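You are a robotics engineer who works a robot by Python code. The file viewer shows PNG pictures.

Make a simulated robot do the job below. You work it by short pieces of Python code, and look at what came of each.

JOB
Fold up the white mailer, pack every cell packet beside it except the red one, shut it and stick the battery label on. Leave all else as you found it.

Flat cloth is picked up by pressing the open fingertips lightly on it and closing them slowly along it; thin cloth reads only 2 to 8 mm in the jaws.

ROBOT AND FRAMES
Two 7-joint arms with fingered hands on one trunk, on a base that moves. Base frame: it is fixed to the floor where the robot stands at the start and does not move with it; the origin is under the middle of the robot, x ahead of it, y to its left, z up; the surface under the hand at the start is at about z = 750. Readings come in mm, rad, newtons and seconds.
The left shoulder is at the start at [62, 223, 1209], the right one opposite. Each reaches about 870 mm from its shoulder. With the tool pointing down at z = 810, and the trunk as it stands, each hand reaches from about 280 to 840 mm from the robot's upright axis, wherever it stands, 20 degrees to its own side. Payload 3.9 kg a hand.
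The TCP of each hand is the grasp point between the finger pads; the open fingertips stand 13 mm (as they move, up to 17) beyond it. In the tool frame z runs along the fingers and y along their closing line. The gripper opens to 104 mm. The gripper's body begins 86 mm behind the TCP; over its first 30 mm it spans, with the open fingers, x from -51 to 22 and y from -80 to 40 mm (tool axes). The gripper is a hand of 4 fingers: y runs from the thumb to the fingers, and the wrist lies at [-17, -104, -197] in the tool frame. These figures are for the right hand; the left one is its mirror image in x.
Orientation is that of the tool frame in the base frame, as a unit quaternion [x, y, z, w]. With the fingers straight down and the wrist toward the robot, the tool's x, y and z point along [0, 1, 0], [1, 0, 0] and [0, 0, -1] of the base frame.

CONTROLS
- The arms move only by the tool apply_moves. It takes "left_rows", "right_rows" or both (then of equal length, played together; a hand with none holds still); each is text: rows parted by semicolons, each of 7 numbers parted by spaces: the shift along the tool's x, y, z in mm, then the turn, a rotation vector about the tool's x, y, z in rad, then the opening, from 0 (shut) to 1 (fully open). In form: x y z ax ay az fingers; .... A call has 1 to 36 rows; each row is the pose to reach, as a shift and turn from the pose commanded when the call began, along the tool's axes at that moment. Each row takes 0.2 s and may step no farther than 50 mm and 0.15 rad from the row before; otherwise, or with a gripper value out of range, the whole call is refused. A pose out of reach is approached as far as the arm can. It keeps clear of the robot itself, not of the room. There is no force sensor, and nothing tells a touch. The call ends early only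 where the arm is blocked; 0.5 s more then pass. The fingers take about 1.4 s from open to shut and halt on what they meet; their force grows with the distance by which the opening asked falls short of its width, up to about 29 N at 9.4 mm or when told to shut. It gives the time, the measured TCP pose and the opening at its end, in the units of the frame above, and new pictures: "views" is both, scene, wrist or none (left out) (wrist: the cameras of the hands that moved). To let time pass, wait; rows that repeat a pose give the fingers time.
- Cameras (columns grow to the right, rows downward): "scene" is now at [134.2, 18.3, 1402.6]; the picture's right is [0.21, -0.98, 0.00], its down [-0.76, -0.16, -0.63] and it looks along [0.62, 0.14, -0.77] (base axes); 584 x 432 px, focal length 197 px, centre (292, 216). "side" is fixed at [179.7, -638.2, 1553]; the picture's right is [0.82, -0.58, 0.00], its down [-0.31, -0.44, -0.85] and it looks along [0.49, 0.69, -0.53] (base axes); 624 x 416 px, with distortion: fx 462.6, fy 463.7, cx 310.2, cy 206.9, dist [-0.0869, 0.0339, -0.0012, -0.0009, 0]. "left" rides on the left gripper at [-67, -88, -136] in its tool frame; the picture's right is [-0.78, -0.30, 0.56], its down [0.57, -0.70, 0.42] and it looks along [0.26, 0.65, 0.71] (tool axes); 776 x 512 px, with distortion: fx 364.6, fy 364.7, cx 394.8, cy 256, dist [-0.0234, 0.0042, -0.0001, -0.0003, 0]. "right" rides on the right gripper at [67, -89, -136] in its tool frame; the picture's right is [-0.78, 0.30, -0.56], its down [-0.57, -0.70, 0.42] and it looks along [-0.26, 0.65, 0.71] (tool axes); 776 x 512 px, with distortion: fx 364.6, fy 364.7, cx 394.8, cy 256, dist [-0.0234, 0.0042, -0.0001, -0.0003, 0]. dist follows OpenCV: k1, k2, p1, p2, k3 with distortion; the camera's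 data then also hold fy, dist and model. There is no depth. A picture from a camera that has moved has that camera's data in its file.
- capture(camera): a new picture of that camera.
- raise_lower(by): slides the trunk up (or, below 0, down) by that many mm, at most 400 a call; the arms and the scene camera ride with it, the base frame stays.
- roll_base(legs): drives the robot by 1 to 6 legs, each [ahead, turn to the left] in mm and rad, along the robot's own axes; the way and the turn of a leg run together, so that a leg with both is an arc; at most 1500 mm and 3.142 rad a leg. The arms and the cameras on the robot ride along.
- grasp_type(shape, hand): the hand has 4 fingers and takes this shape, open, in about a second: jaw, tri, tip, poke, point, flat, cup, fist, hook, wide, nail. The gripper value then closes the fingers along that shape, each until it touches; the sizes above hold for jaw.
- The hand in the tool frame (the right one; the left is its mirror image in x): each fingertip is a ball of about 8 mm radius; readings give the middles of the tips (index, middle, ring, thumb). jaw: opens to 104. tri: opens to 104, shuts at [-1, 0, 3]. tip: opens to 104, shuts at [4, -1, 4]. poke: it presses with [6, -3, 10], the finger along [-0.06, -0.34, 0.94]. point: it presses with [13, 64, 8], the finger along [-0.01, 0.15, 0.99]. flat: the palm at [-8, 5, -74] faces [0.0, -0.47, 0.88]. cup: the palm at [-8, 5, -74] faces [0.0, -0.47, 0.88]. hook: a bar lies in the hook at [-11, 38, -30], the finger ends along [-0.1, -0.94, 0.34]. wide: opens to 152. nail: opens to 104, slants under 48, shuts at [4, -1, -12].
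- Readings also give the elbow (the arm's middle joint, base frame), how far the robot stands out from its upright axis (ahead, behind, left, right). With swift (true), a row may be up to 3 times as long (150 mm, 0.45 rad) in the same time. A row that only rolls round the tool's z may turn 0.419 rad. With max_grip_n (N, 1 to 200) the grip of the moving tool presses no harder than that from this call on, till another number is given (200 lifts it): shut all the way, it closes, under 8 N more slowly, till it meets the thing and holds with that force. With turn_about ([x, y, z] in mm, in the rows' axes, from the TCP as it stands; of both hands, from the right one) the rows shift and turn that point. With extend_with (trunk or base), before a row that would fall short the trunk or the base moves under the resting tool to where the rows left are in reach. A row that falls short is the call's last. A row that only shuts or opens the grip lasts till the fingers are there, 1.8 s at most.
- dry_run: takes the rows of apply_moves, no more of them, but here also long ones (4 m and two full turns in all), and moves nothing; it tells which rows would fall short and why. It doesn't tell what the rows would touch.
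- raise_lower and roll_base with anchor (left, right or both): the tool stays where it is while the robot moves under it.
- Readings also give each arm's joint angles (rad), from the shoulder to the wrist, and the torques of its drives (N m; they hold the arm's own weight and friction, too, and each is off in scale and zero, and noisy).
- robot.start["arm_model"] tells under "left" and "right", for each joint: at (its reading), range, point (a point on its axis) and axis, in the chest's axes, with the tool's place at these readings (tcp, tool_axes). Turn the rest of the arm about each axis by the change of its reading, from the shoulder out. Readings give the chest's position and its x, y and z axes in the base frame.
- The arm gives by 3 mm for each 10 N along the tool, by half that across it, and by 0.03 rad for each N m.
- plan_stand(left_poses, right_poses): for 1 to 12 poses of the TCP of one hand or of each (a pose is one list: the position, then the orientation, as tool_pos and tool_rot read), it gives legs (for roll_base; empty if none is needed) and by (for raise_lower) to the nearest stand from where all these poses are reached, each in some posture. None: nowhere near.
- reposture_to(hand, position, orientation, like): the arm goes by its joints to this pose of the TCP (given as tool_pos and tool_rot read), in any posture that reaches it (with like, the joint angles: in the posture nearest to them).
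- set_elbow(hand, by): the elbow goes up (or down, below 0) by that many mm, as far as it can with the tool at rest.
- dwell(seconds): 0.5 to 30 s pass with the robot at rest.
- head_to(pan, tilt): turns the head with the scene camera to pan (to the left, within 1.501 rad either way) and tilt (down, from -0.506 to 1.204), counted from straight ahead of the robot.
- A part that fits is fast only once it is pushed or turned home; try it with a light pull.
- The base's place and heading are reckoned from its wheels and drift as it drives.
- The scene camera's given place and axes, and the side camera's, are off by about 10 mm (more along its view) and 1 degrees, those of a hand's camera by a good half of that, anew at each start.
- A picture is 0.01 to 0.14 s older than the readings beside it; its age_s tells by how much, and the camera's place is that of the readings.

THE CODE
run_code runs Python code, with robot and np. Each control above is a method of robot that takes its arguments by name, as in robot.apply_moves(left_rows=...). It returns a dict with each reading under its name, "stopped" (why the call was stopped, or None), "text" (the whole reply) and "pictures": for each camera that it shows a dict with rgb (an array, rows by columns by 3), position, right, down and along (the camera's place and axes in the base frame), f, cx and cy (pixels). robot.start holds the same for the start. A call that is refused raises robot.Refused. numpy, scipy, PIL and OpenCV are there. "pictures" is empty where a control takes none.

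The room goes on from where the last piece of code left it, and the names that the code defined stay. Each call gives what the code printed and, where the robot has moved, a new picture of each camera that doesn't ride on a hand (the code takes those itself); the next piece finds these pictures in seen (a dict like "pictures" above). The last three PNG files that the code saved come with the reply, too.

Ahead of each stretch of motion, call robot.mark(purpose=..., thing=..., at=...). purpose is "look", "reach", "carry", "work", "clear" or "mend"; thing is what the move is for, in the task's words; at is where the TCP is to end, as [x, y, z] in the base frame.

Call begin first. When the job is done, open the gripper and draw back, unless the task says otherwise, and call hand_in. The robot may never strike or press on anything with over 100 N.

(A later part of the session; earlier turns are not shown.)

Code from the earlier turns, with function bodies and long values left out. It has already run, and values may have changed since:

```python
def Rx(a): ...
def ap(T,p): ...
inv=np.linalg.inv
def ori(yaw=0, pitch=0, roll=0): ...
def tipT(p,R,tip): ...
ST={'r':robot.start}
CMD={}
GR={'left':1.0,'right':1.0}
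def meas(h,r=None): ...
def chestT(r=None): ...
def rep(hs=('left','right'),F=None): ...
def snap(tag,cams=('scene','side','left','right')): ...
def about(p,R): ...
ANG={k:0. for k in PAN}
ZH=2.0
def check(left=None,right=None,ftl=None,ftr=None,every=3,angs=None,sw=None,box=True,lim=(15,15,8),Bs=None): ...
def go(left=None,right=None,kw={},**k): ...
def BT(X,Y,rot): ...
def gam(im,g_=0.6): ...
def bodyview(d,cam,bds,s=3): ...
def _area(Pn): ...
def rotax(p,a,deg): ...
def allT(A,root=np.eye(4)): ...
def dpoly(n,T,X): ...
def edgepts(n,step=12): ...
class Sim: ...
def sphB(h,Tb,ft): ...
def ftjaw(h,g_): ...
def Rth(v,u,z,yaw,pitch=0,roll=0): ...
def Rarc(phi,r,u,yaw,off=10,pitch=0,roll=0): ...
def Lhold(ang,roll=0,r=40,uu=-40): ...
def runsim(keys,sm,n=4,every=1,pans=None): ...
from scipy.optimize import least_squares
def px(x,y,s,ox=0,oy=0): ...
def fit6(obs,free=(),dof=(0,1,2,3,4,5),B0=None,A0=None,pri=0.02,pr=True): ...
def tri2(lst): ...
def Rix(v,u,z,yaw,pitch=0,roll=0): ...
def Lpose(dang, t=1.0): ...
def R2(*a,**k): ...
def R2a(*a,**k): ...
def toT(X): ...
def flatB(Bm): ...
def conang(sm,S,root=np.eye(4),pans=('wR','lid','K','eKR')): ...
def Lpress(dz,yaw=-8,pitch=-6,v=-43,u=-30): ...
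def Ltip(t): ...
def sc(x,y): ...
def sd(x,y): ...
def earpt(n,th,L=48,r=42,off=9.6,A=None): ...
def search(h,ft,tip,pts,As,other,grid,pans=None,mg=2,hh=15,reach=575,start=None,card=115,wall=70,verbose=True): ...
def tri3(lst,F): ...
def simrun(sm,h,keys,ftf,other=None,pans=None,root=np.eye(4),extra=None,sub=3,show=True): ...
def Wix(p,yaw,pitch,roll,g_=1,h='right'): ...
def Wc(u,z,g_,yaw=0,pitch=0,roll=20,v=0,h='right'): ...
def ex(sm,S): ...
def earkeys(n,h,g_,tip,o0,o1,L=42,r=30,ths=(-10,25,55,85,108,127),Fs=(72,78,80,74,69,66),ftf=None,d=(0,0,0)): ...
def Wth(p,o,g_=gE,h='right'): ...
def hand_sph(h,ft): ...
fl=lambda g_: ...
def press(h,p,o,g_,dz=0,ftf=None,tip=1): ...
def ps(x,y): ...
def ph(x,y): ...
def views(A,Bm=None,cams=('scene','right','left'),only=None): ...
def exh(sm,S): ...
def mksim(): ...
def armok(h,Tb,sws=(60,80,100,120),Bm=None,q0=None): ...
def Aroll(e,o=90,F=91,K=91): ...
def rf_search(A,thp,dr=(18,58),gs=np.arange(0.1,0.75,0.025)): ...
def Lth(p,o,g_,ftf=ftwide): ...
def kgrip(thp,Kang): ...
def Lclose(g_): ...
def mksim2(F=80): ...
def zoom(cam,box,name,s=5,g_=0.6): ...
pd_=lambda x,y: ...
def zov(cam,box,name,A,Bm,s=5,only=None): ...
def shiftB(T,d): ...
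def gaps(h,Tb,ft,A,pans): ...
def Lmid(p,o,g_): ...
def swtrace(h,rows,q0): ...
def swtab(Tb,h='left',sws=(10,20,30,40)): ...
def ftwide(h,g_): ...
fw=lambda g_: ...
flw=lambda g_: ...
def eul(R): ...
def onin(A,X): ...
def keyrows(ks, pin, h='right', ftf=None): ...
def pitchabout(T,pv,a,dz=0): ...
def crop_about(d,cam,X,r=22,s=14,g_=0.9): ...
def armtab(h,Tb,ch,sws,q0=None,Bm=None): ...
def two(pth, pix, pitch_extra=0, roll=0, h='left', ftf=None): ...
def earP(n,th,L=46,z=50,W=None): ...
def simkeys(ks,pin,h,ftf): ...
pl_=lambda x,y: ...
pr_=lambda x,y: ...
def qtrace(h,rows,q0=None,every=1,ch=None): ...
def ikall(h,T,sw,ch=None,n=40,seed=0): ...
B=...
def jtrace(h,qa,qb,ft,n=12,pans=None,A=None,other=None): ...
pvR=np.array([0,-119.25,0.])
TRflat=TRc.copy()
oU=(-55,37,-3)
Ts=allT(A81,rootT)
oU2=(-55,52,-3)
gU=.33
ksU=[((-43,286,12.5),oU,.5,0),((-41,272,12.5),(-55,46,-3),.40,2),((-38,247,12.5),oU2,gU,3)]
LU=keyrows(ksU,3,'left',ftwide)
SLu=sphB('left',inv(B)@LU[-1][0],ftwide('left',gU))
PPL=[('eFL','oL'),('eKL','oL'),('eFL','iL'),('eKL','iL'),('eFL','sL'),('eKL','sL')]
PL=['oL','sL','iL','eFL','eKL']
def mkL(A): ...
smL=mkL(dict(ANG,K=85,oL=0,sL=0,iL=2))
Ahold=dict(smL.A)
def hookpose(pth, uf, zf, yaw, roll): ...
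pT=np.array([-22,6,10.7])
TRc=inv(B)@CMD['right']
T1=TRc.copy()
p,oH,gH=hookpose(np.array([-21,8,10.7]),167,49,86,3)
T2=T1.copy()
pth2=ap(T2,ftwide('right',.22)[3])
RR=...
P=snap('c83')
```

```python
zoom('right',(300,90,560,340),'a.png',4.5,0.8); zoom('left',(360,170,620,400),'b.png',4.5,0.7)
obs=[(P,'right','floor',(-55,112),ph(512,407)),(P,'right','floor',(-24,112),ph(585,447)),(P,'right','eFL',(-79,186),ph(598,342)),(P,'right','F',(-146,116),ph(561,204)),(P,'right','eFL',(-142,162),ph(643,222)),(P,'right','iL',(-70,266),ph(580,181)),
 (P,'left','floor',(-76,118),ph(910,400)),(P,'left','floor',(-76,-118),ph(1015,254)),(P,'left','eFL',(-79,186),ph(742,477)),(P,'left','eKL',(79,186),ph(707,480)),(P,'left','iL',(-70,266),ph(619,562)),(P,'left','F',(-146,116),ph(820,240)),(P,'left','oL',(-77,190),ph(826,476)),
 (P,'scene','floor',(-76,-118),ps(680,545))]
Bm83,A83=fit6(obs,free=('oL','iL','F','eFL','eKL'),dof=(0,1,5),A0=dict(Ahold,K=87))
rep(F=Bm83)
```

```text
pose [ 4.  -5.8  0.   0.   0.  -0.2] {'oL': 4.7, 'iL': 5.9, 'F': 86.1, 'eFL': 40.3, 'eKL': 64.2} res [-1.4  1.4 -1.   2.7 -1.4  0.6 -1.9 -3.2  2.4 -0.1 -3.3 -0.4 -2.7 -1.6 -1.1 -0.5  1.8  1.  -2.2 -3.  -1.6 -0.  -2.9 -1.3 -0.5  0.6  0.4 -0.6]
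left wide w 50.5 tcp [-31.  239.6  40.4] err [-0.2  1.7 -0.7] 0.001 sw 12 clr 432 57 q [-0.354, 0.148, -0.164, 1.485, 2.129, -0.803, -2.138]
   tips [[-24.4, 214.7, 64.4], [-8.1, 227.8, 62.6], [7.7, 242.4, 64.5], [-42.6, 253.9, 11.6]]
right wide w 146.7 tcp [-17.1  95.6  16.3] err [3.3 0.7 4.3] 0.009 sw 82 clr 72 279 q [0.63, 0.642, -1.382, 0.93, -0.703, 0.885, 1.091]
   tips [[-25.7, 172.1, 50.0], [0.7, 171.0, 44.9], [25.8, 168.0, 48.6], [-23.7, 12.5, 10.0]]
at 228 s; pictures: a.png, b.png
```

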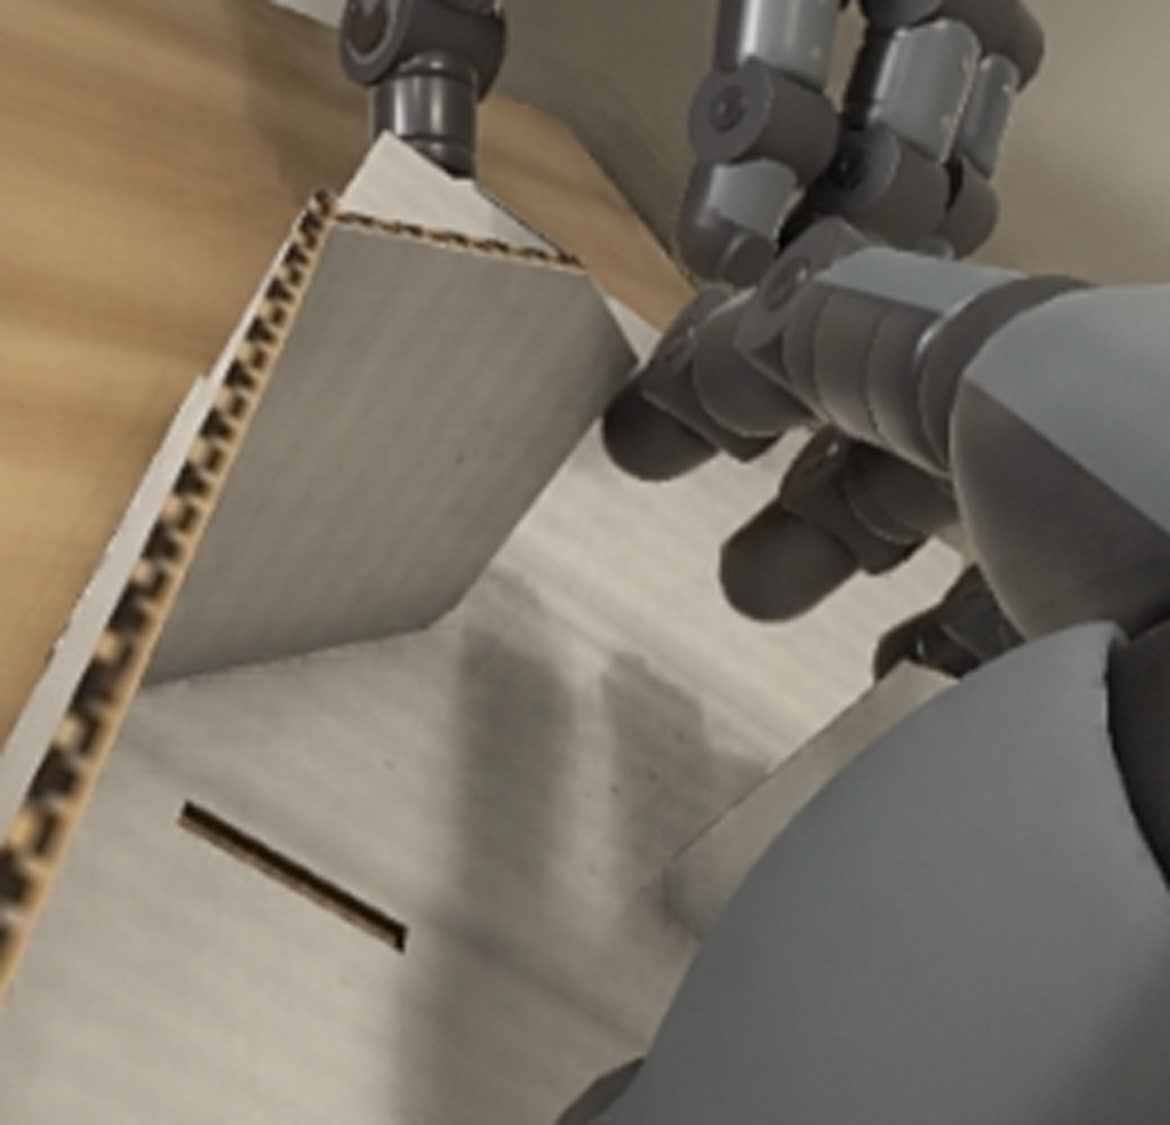

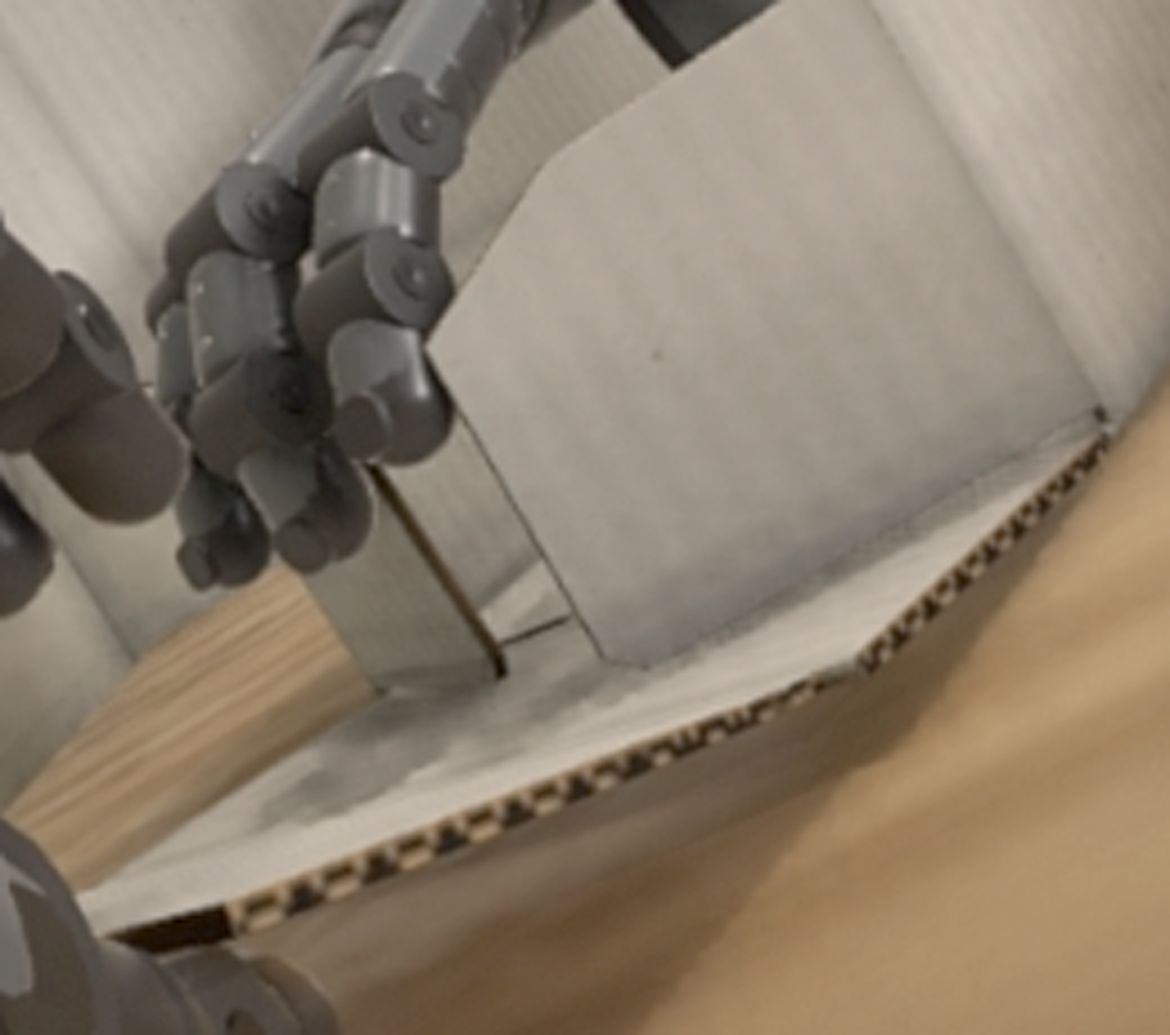

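```python
B=flatB(Bm83); ANG.update(F=86,K=87,oL=4.7,sL=7,iL=6,eFL=40,eKL=64)
TRc=inv(B)@CMD['right']; pthR=ap(TRc,ftwide('right',GR['right'])[3]); oRc=eul(TRc[:3,:3]); print(pthR,oRc)
RR=keyrows([(tuple(pthR),oRc,GR['right'],0),(tuple(pthR),(oRc[0]-3.2,oRc[1]+1.5,oRc[2]),1.0,2),(tuple(pthR),(oRc[0]-3.2,oRc[1]+1.5,oRc[2]),1.0,1)],3,'right',ftwide)
print(ap(inv(B)@RR[-1][0],ftwide('right',1.)).round(1).tolist())
LL=[(shiftB(CMD['left'],(0,-2*i,0.5*i)),gU) for i in (1,2,3)]
robot.mark(purpose='mend',thing='left front ear of the white mailer: let it spring in past the index',at=list(map(float,RR[-1][0][:3,3])))
go(LL,RR,ftl=flw,ftr=fw,box=False,every=0,lim=(50,45,15))
P=snap('c84'); views(dict(ANG,eFL=58),B,['left','right']); zoom('right',(300,90,560,340),'c.png',4.5,0.8)
```

```text
[-25.1  13.7   3. ] (np.float64(86.2), np.float64(14.2), np.float64(3.0))
[[-18.8, 174.9, 48.8], [6.8, 175.8, 47.0], [32.5, 169.1, 48.7], [-25.1, 13.7, 3.0]]
DRY 3 ['every row is in reach']
left wide w 50.2 tcp [-30.5 232.3  41.1] err [ 0.3  0.4 -1.5] 0.001 sw 17 clr 428 56 q [-0.33, 0.216, -0.239, 1.48, 2.244, -0.74, -2.19]
   tips [[-23.9, 207.4, 65.1], [-7.6, 220.5, 63.3], [8.2, 235.1, 65.2], [-41.6, 247.2, 12.3]]
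right wide w 151.4 tcp [-13.1  96.9  15.3] err [ 2.5 -0.7  3.4] 0.025 sw 81 clr 69 280 q [0.609, 0.648, -1.363, 0.951, -0.689, 0.841, 1.108]
   tips [[-16.1, 173.9, 49.3], [8.8, 171.8, 48.4], [34.1, 167.4, 50.4], [-24.3, 12.9, 9.2]]
at 229 s; pictures: scene, side, a.png, b.png, c.png
```

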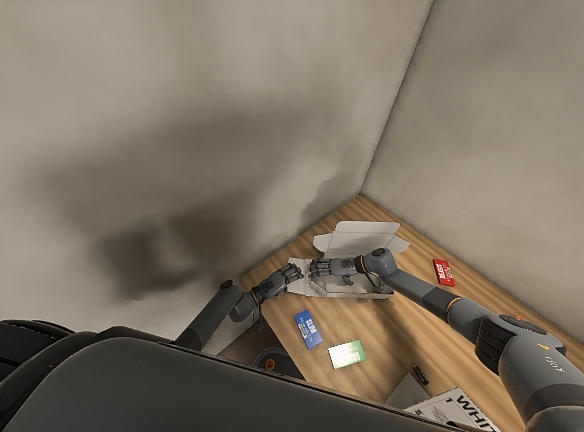

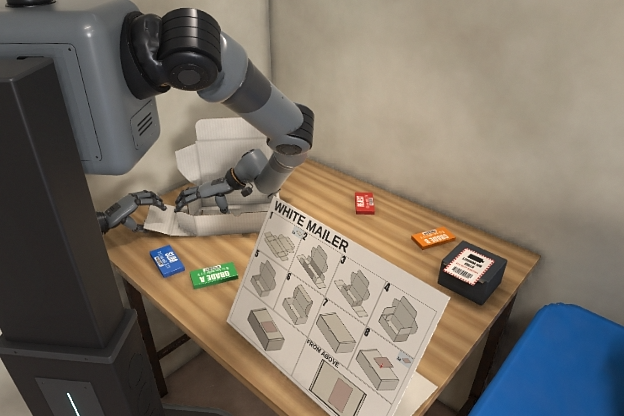

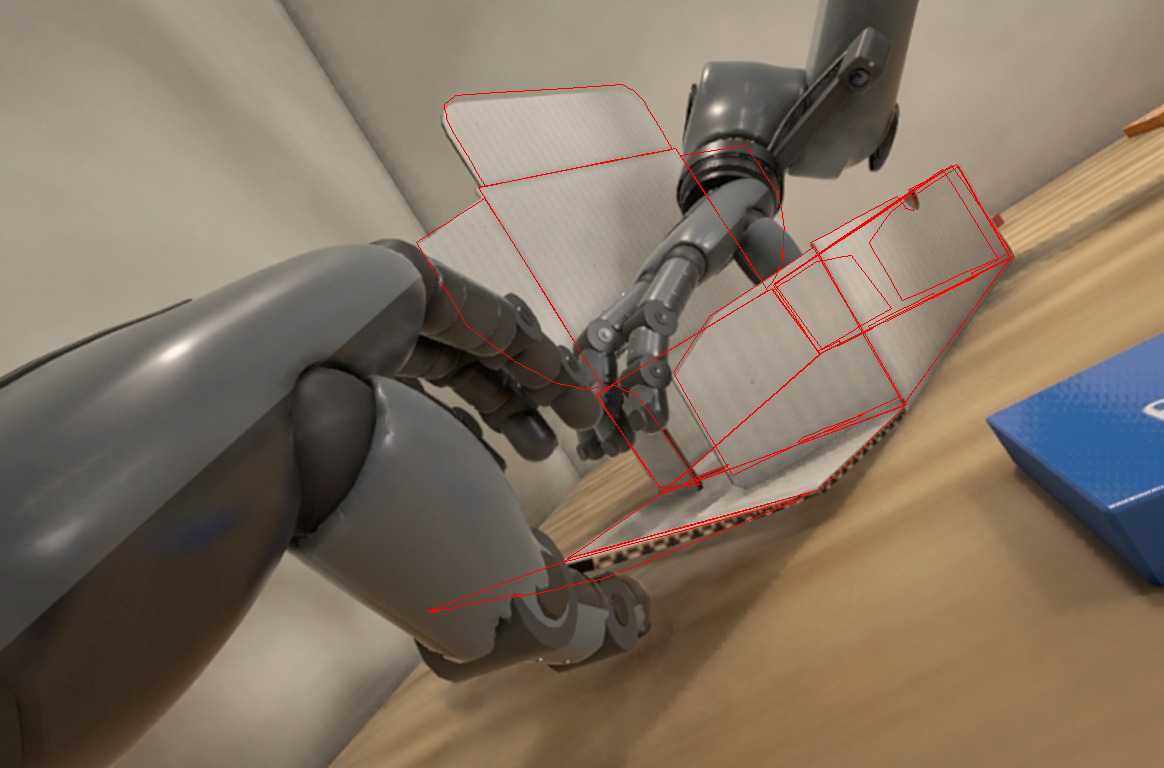

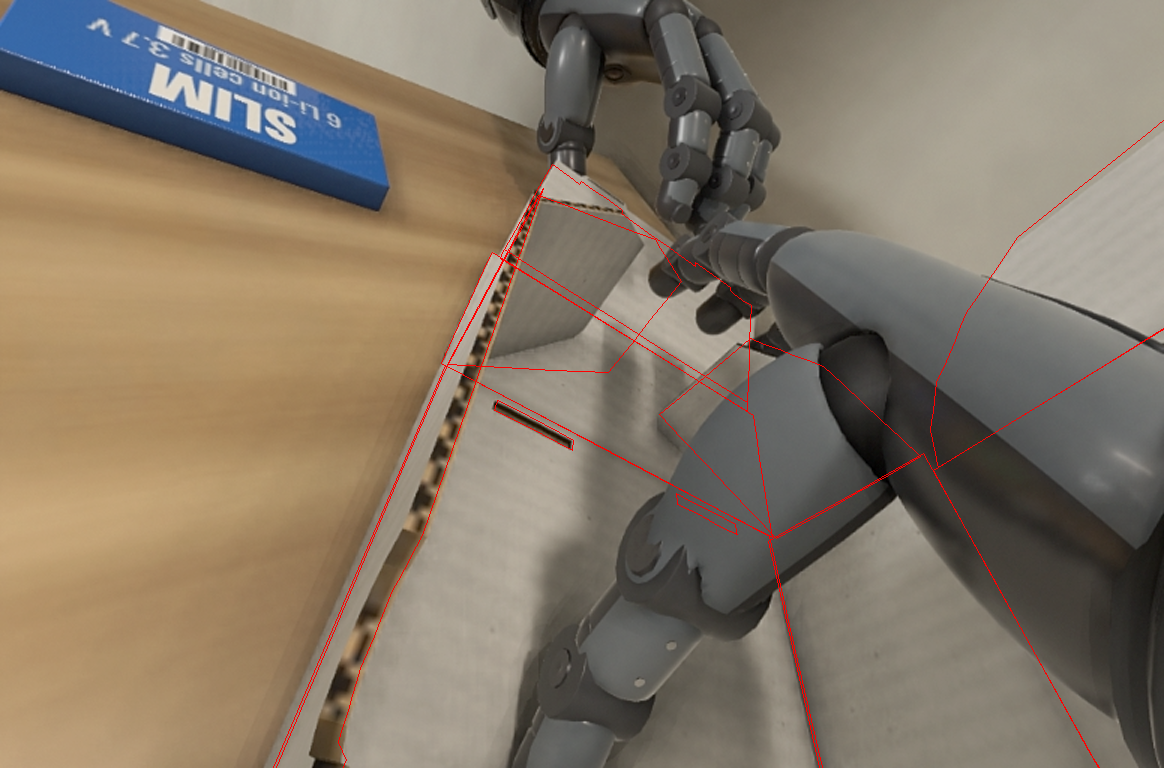

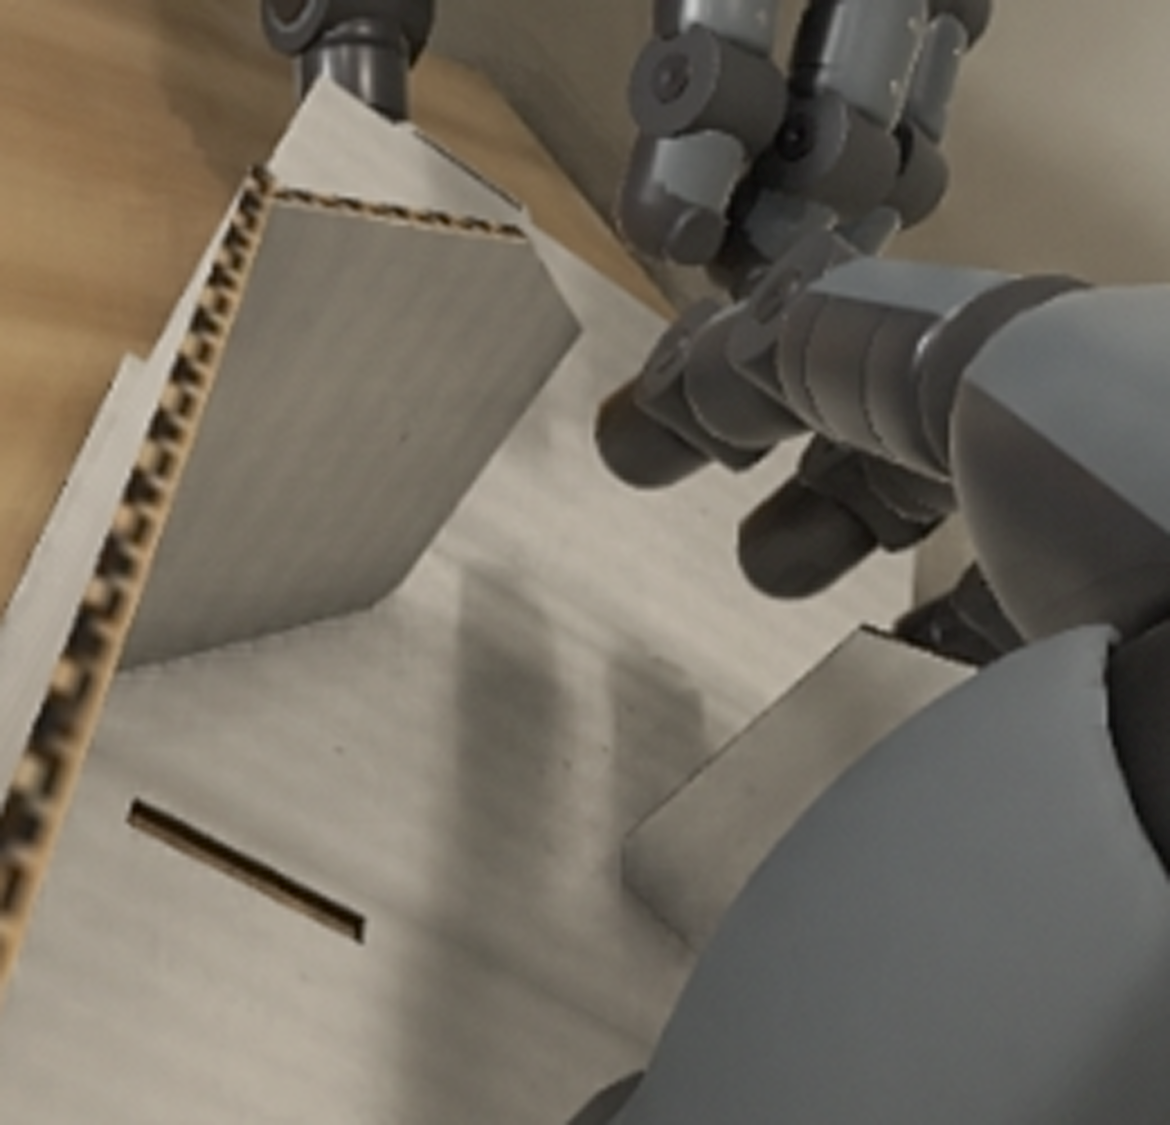

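```python
ANG.update(oL=6,sL=7,iL=7,F=85)
SLu=sphB('left',inv(B)@meas('left'),np.array(ST['r']['left_fingertips']))
pS=np.array([-23.5,13,9.5])   # where the thumb really is
okeys=[((83,15.7,3),1.,0),((88,25,3),1.,2),((106,25,3),1.,3),((108,14.5,3),1.,2),((98,14,3),.96,2),((89,14,3),.92,2),((87.5,15,3),.8,2),((86.5,16,3),.67,2),((86,19,3),.57,2)]
hhgap=lambda sm,S:'hh%.0f'%((np.linalg.norm(S[:,None,:3]-SLu[None,:,:3],axis=2)-S[:,None,3]-SLu[None,:,3]).min())+' mid%s ring%s'%(S[19,:3].round(),S[29,:3].round())
for st in (40,):
    sm=Sim(dict(ANG,eFL=40,eKL=64),dict(eFL=st,eKL=64),['eFL','eKL'])
    rr=simrun(sm,'right',[(tipT(pS,ori(*o),ftwide('right',g_)[3]),g_,n) for o,g_,n in okeys],ftwide,pans=['eFL','eKL','F','lid','wR','oL','iL'],extra=hhgap)
RR=keyrows([(tuple(pthR),o,g_,n) for o,g_,n in okeys],3,'right',ftwide)
qtrace('right',RR,every=2); check(None,RR,ftl=flw,ftr=fw,box=True,every=3,lim=(50,45,15))
```

```text
1 g1.00 ix [-24. 170.  68.] th [-24.  13.   9.] low1 eFL=40 eKL=64 |  hh22 mid[  2. 172.  67.] ring[ 28. 166.  68.]
2 g1.00 ix [-30. 165.  81.] th [-24.  13.  10.] low1 eFL=40 eKL=64 |  hh30 mid[ -5. 168.  79.] ring[ 21. 163.  81.]
3 g1.00 ix [-46. 162.  81.] th [-23.  12.  10.] low1 eFL=40 eKL=64 |  hh26 mid[-21. 168.  79.] ring[  6. 166.  81.]
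4 g1.00 ix [-62. 159.  81.] th [-23.  12.   9.] low1 eFL=40 eKL=64 |  hh28 mid[-37. 167.  79.] ring[-11. 168.  81.]
5 g1.00 ix [-77. 155.  81.] th [-24.  13.  10.] low1 eFL=40 eKL=64 |  hh25 mid[-54. 166.  79.] ring[-27. 169.  81.]
6 g1.00 ix [-82. 159.  66.] th [-23.  13.   9.] low1 eFL=42 eKL=64 | eFL<29@(-136,192,-3) 0.0N hh18 mid[-59. 170.  65.] ring[-32. 175.  66.]
7 g1.00 ix [-86. 162.  52.] th [-24.  13.  10.] low1 eFL=44 eKL=64 | eFL<27@(-132,189,-9) 0.0N hh18 mid[-64. 174.  50.] ring[-37. 179.  52.]
8 g0.98 ix [-72. 165.  50.] th [-24.  13.   9.] low1 eFL=44 eKL=64 | eFL<15@(-144,175,-7) 0.1N hh18 mid[-49. 174.  48.] ring[-22. 177.  50.]
9 g0.96 ix [-58. 166.  49.] th [-24.  13.  10.] low1 eFL=51 eKL=64 | eFL<16@(-134,185,-9) 0.1N hh24 mid[-34. 173.  47.] ring[ -8. 174.  49.]
10 g0.94 ix [-46. 165.  48.] th [-24.  13.   9.] low1 eFL=57 eKL=64 | eFL<16@(-132,192,-7) 0.2N hh25 mid[-21. 170.  46.] ring[  5. 169.  48.]
11 g0.92 ix [-34. 164.  47.] th [-24.  13.   9.] low1 eFL=61 eKL=64 | eFL<5@(-139,177,-9) 0.2N hh31 mid[ -9. 167.  45.] ring[ 17. 163.  47.]
12 g0.86 ix [-31. 155.  45.] th [-24.  13.   9.] low1 eFL=72 eKL=70 | eFL<4@(-144,173,-8) 0.4N; eKL<26@(133,183,-10) 0.0N hh40 mid[ -7. 157.  44.] ring[ 18. 154.  46.]
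13 g0.80 ix [-29. 147.  44.] th [-24.  13.  10.] low1 eFL=82 eKL=78 | eFL<4@(-143,171,-9) 0.5N; eKL<25@(140,178,-9) 0.1N hh49 mid[ -5. 148.  43.] ring[ 20. 145.  45.]
14 g0.74 ix [-28. 137.  42.] th [-24.  13.   9.] low0 eFL=91 eKL=88 | eFL<4@(-141,170,-10) 0.5N; eKL<25@(139,174,-10) 0.2N hh58 mid[ -5. 138.  41.] ring[ 20. 135.  43.]
15 g0.67 ix [-27. 128.  41.] th [-24.  13.  10.] low1 eFL=99 eKL=96 | eFL<4@(-141,170,-10) 0.6N; eKL<25@(138,173,-10) 0.3N hh67 mid[ -4. 127.  40.] ring[ 20. 125.  42.]
16 g0.62 ix [-26. 120.  41.] th [-24.  13.   9.] low1 eFL=104 eKL=103 | eFL<4@(-142,171,-10) 0.6N; eKL<25@(139,173,-10) 0.4N hh74 mid[ -4. 119.  41.] ring[ 20. 116.  43.]
17 g0.57 ix [-26. 112.  42.] th [-24.  13.   9.] low1 eFL=110 eKL=109 | eFL<4@(-143,172,-9) 0.6N; eKL<25@(140,174,-10) 0.4N hh81 mid[ -4. 111.  41.] ring[ 19. 108.  44.]
1 e0 sw77 card52 wall296 elbw520 [0.57, 0.58, -1.31, 0.79, -0.58, 1.09, 0.91]
3 e0 sw79 card63 wall285 elbw492 [0.65, 0.52, -1.39, 0.66, -0.62, 1.27, 0.83]
5 e0 sw83 card75 wall269 elbw485 [0.69, 0.52, -1.45, 0.7, -0.71, 1.25, 0.84]
7 e0 sw84 card79 wall268 elbw497 [0.69, 0.57, -1.46, 0.81, -0.75, 1.1, 0.94]
9 e0 sw83 card74 wall278 elbw514 [0.65, 0.62, -1.41, 0.88, -0.72, 0.99, 1.02]
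11 e0 sw83 card73 wall286 elbw526 [0.63, 0.65, -1.38, 0.92, -0.7, 0.93, 1.05]
13 e0 sw83 card74 wall295 elbw532 [0.61, 0.67, -1.36, 0.92, -0.68, 0.95, 1.04]
15 e0 sw83 card70 wall305 elbw535 [0.6, 0.67, -1.34, 0.89, -0.65, 0.99, 1.0]
16 e0 sw82 card67 wall311 elbw536 [0.59, 0.66, -1.32, 0.86, -0.62, 1.02, 0.97]
 2 hh(23, iT, mT) | r e0 sw78 j6 1.2 j7 0.9 env(57, 186, -5.5) {eFL: (0.4, iT), eFR: (3.1, arm), oR: (0.7, arm), sR: (-0.7, arm), iR: (0.1, arm)}
 5 hh(19, iT, rT) | r e0 sw83 j6 1.2 j7 0.8 env(74, 209, -5.5) {lid: (0.9, arm), eFL: (-3.8, rT)}
 8 hh(26, iT, m2) | r e0 sw84 j6 1.0 j7 1.0 env(76, 192, -5.5) {eFL: (-9.1, m2)}
11 hh(42, iT, m2) | r e0 sw83 j6 0.9 j7 1.1 env(73, 185, -5.5) {eFL: (0.3, iT), eKL: (-7.7, r2)}
14 hh(69, iT, i2) | r e0 sw83 j6 1.0 j7 1.0 env(73, 203, -5.5) {}
16 hh(82, iT, i2) | r e0 sw82 j6 1.0 j7 1.0 env(67, 213, -5.5) {}
at 229 s; pictures: none, as the robot has not moved
```

```python
for ro in (-2,-7):
  okeys=[((83,15.7,3),1.,0),((86,22.5,0),1.,2),((111,22.5,ro),1.,4),((113,13.5,ro),1.,2),((100,13.5,ro/2),.96,2),((89,13.5,2),.92,2),((87.5,14,3),.8,2),((86.5,15,3),.69,2),((86,17,3),.60,2)]
  sm=Sim(dict(ANG,eFL=40,eKL=64),dict(eFL=40,eKL=64),['eFL','eKL'])
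  rr=simrun(sm,'right',[(tipT(pS,ori(*o),ftwide('right',g_)[3]),g_,n) for o,g_,n in okeys],ftwide,pans=['eFL','eKL','F','lid','wR','oL','iL'],extra=hhgap)
  check(None,rr,ftl=flw,ftr=fw,box=True,every=2,lim=(50,45,12))
```

```text
1 g1.00 ix [-23. 171.  64.] th [-24.  13.   9.] low1 eFL=40 eKL=64 |  hh20 mid[  3. 173.  63.] ring[ 29. 167.  66.]
2 g1.00 ix [-29. 168.  73.] th [-23.  13.  10.] low1 eFL=40 eKL=64 |  hh25 mid[ -3. 170.  73.] ring[ 23. 165.  76.]
3 g1.00 ix [-46. 165.  73.] th [-23.  12.   9.] low1 eFL=40 eKL=64 |  hh23 mid[-20. 170.  73.] ring[  6. 167.  76.]
4 g1.00 ix [-63. 161.  73.] th [-23.  11.   9.] low1 eFL=40 eKL=64 |  hh26 mid[-38. 169.  74.] ring[-12. 169.  77.]
5 g1.00 ix [-79. 156.  73.] th [-23.  12.   9.] low1 eFL=40 eKL=64 |  hh24 mid[-56. 167.  74.] ring[-30. 169.  77.]
6 g1.00 ix [-96. 151.  73.] th [-24.  13.  10.] low1 eFL=40 eKL=64 |  hh30 mid[-73. 163.  74.] ring[-48. 169.  77.]
7 g1.00 ix [-99. 153.  60.] th [-23.  13.   9.] low1 eFL=40 eKL=64 |  hh28 mid[-77. 167.  61.] ring[-52. 173.  65.]
8 g1.00 ix [-103.  156.   48.] th [-24.  13.   9.] low1 eFL=40 eKL=64 |  hh30 mid[-81. 169.  48.] ring[-56. 176.  52.]
9 g0.98 ix [-85. 161.  47.] th [-24.  12.   9.] low1 eFL=47 eKL=64 | eFL<26@(-137,186,-7) 0.1N hh21 mid[-62. 171.  47.] ring[-36. 176.  51.]
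10 g0.96 ix [-66. 165.  46.] th [-24.  13.   9.] low1 eFL=49 eKL=64 | eFL<15@(-142,176,-8) 0.1N hh21 mid[-42. 172.  46.] ring[-16. 174.  50.]
11 g0.94 ix [-50. 165.  46.] th [-24.  13.   9.] low1 eFL=57 eKL=64 | eFL<16@(-132,188,-10) 0.1N hh26 mid[-26. 170.  45.] ring[  0. 169.  48.]
12 g0.92 ix [-34. 164.  45.] th [-23.  13.   9.] low1 eFL=61 eKL=64 | eFL<4@(-145,175,-6) 0.3N hh31 mid[-10. 167.  44.] ring[ 16. 164.  47.]
13 g0.86 ix [-32. 156.  43.] th [-24.  13.   9.] low1 eFL=72 eKL=70 | eFL<4@(-143,172,-9) 0.3N; eKL<25@(139,183,-8) 0.1N hh40 mid[ -7. 158.  42.] ring[ 18. 155.  45.]
14 g0.80 ix [-29. 147.  42.] th [-24.  13.  10.] low1 eFL=81 eKL=78 | eFL<4@(-141,171,-10) 0.4N; eKL<25@(138,178,-10) 0.1N hh49 mid[ -5. 148.  41.] ring[ 19. 145.  43.]
15 g0.74 ix [-28. 139.  40.] th [-24.  13.   9.] low1 eFL=89 eKL=86 | eFL<4@(-140,170,-11) 0.5N; eKL<25@(137,175,-10) 0.2N hh56 mid[ -5. 140.  39.] ring[ 20. 137.  42.]
16 g0.69 ix [-27. 131.  40.] th [-24.  13.   9.] low1 eFL=96 eKL=93 | eFL<4@(-140,170,-11) 0.5N; eKL<25@(137,173,-10) 0.3N hh64 mid[ -4. 131.  39.] ring[ 20. 128.  41.]
17 g0.65 ix [-26. 124.  40.] th [-24.  13.   9.] low1 eFL=101 eKL=99 | eFL<4@(-140,170,-10) 0.5N; eKL<25@(137,172,-10) 0.3N hh70 mid[ -4. 124.  39.] ring[ 20. 121.  41.]
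18 g0.60 ix [-26. 117.  40.] th [-24.  13.  10.] low1 eFL=106 eKL=105 | eFL<4@(-141,171,-10) 0.6N; eKL<25@(137,173,-10) 0.4N hh76 mid[ -4. 116.  39.] ring[ 20. 114.  41.]
 1 hh(25, iT, iT) | r e0 sw78 j6 1.0 j7 0.9 env(56, 174, 1.0) {}
 3 hh(27, iT, mT) | r e0 sw81 j6 1.1 j7 0.8 env(64, 197, 0.8) {eFL: (2.5, mT)}
 5 hh(31, i2, rT) | r e0 sw83 j6 1.3 j7 0.7 env(74, 224, 1.0) {lid: (4.7, arm), eFL: (5.9, rT)}
 7 hh(31, iT, r2) | r e0 sw86 j6 1.1 j7 0.8 env(85, 225, 1.0) {eFL: (2.0, r1)}
 9 hh(23, iT, r2) | r e0 sw84 j6 1.0 j7 0.9 env(79, 197, 1.0) {eFL: (-8.2, m2)}
11 hh(32, iT, m2) | r e0 sw83 j6 0.9 j7 1.1 env(76, 179, 1.0) {eFL: (-5.7, iT), eKL: (1.2, r2)}
13 hh(50, iT, i2) | r e0 sw84 j6 0.9 j7 1.1 env(79, 189, 1.0) {eKL: (-8.8, rT)}
15 hh(65, iT, i2) | r e0 sw84 j6 0.9 j7 1.1 env(79, 199, 1.0) {eKL: (5.0, rT)}
17 hh(77, iT, i2) | r e0 sw83 j6 1.0 j7 1.0 env(74, 209, 1.0) {}
1 g1.00 ix [-23. 171.  64.] th [-24.  13.   9.] low1 eFL=40 eKL=64 |  hh20 mid[  3. 173.  63.] ring[ 29. 167.  66.]
2 g1.00 ix [-29. 168.  73.] th [-23.  13.  10.] low1 eFL=40 eKL=64 |  hh25 mid[ -3. 170.  73.] ring[ 23. 165.  76.]
3 g1.00 ix [-47. 165.  73.] th [-23.  11.   9.] low1 eFL=40 eKL=64 | eFL<9@(-144,175,-5) 0.0N hh23 mid[-22. 170.  74.] ring[  4. 167.  77.]
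4 g1.00 ix [-65. 160.  73.] th [-23.  11.   9.] low0 eFL=40 eKL=64 |  hh27 mid[-41. 168.  74.] ring[-15. 168.  78.]
5 g1.00 ix [-83. 155.  72.] th [-23.  11.   9.] low1 eFL=40 eKL=64 |  hh27 mid[-60. 165.  74.] ring[-34. 168.  79.]
6 g1.00 ix [-101.  149.   71.] th [-24.  13.   9.] low1 eFL=40 eKL=64 |  hh35 mid[-79. 161.  74.] ring[-53. 167.  80.]
7 g1.00 ix [-103.  152.   59.] th [-23.  13.   9.] low1 eFL=40 eKL=64 |  hh33 mid[-81. 165.  61.] ring[-56. 171.  67.]
8 g1.00 ix [-106.  154.   46.] th [-24.  13.  10.] low1 eFL=40 eKL=64 |  hh33 mid[-84. 168.  49.] ring[-59. 175.  55.]
9 g0.98 ix [-87. 160.  46.] th [-23.  12.   9.] low1 eFL=46 eKL=64 | eFL<27@(-134,184,-9) 0.0N hh21 mid[-64. 171.  48.] ring[-38. 175.  53.]
10 g0.96 ix [-68. 164.  46.] th [-24.  13.   9.] low1 eFL=48 eKL=64 | eFL<15@(-142,174,-8) 0.1N hh21 mid[-44. 172.  47.] ring[-18. 174.  52.]
11 g0.94 ix [-51. 165.  46.] th [-24.  13.   9.] low1 eFL=56 eKL=64 | eFL<16@(-133,187,-10) 0.1N hh26 mid[-27. 170.  46.] ring[ -1. 169.  49.]
12 g0.92 ix [-34. 164.  45.] th [-23.  13.  10.] low1 eFL=61 eKL=64 | eFL<4@(-145,175,-6) 0.3N hh31 mid[-10. 167.  44.] ring[ 16. 164.  47.]
13 g0.86 ix [-32. 156.  43.] th [-24.  13.   9.] low1 eFL=72 eKL=70 | eFL<4@(-143,172,-9) 0.3N; eKL<25@(139,183,-8) 0.1N hh40 mid[ -7. 158.  42.] ring[ 18. 155.  45.]
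14 g0.80 ix [-29. 147.  42.] th [-24.  13.  10.] low1 eFL=81 eKL=78 | eFL<4@(-141,171,-10) 0.4N; eKL<25@(138,178,-10) 0.1N hh49 mid[ -5. 148.  41.] ring[ 19. 145.  43.]
15 g0.74 ix [-28. 139.  40.] th [-24.  13.   9.] low1 eFL=89 eKL=86 | eFL<4@(-140,170,-11) 0.5N; eKL<25@(137,175,-10) 0.2N hh56 mid[ -5. 140.  39.] ring[ 20. 137.  42.]
16 g0.69 ix [-27. 131.  40.] th [-24.  13.   9.] low1 eFL=96 eKL=93 | eFL<4@(-140,170,-11) 0.5N; eKL<25@(137,173,-10) 0.3N hh64 mid[ -4. 131.  39.] ring[ 20. 128.  41.]
17 g0.65 ix [-26. 124.  40.] th [-24.  13.   9.] low1 eFL=101 eKL=99 | eFL<4@(-140,170,-10) 0.5N; eKL<25@(137,172,-10) 0.3N hh70 mid[ -4. 124.  39.] ring[ 20. 121.  41.]
18 g0.60 ix [-26. 117.  40.] th [-24.  13.  10.] low1 eFL=106 eKL=105 | eFL<4@(-141,171,-10) 0.6N; eKL<25@(137,173,-10) 0.4N hh76 mid[ -4. 116.  39.] ring[ 20. 114.  41.]
 1 hh(25, iT, iT) | r e0 sw78 j6 1.0 j7 0.9 env(56, 174, 1.0) {}
 3 hh(27, iT, rT) | r e0 sw81 j6 1.1 j7 0.8 env(62, 200, 0.4) {eFL: (2.4, mT)}
 5 hh(36, i2, rT) | r e0 sw83 j6 1.2 j7 0.7 env(69, 229, 1.0) {}
 7 hh(34, iT, rT) | r e0 sw86 j6 1.1 j7 0.7 env(80, 229, 1.0) {eFL: (4.1, r1)}
 9 hh(22, iT, rT) | r e0 sw84 j6 1.0 j7 0.9 env(77, 199, 1.0) {eFL: (-7.2, m2)}
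11 hh(32, iT, m2) | r e0 sw83 j6 0.9 j7 1.1 env(76, 179, 1.0) {eFL: (-5.7, iT), eKL: (1.2, r2)}
13 hh(50, iT, i2) | r e0 sw84 j6 0.9 j7 1.1 env(79, 189, 1.0) {eKL: (-8.8, rT)}
15 hh(65, iT, i2) | r e0 sw84 j6 0.9 j7 1.1 env(78, 199, 1.0) {eKL: (5.0, rT)}
17 hh(77, iT, i2) | r e0 sw83 j6 1.0 j7 1.0 env(74, 209, 1.0) {}
at 229 s; pictures: none, as the robot has not moved
```

```python
dp=2.2
okeys=[(eul((inv(B)@CMD['right'])[:3,:3]),1.,0),((86,23+dp,0),1.,2),((110,23+dp,-3),1.,4),((112,13.5+dp,-3),1.,2),((100,13.5+dp,-1),.96,2),((90,13.5+dp,2),.91,2)]
RR=keyrows([(tuple(pthR),o,g_,n) for o,g_,n in okeys],3,'right',ftwide)
robot.mark(purpose='mend',thing='left front ear of the white mailer: sweep it in again',at=list(map(float,RR[-1][0][:3,3])))
go(None,RR,ftl=flw,ftr=fw,box=False,every=0,lim=(40,45,12))
P=snap('c85'); views(dict(ANG,eFL=63),B,['left','right']); zoom('right',(300,90,560,340),'c.png',4.5,0.8)
```

```text
DRY 12 ['every row is in reach']
right wide w 131.4 tcp [-24.8  87.8  21.9] err [ 0.6 -2.4  5.2] 0.037 sw 83 clr 78 283 q [0.635, 0.67, -1.377, 0.963, -0.737, 0.916, 1.063]
   tips [[-37.1, 154.6, 43.2], [-12.9, 156.9, 44.5], [12.0, 157.2, 47.6], [-23.7, 16.9, 10.1]]
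at 232 s; pictures: scene, side, a.png, b.png, c.png
```

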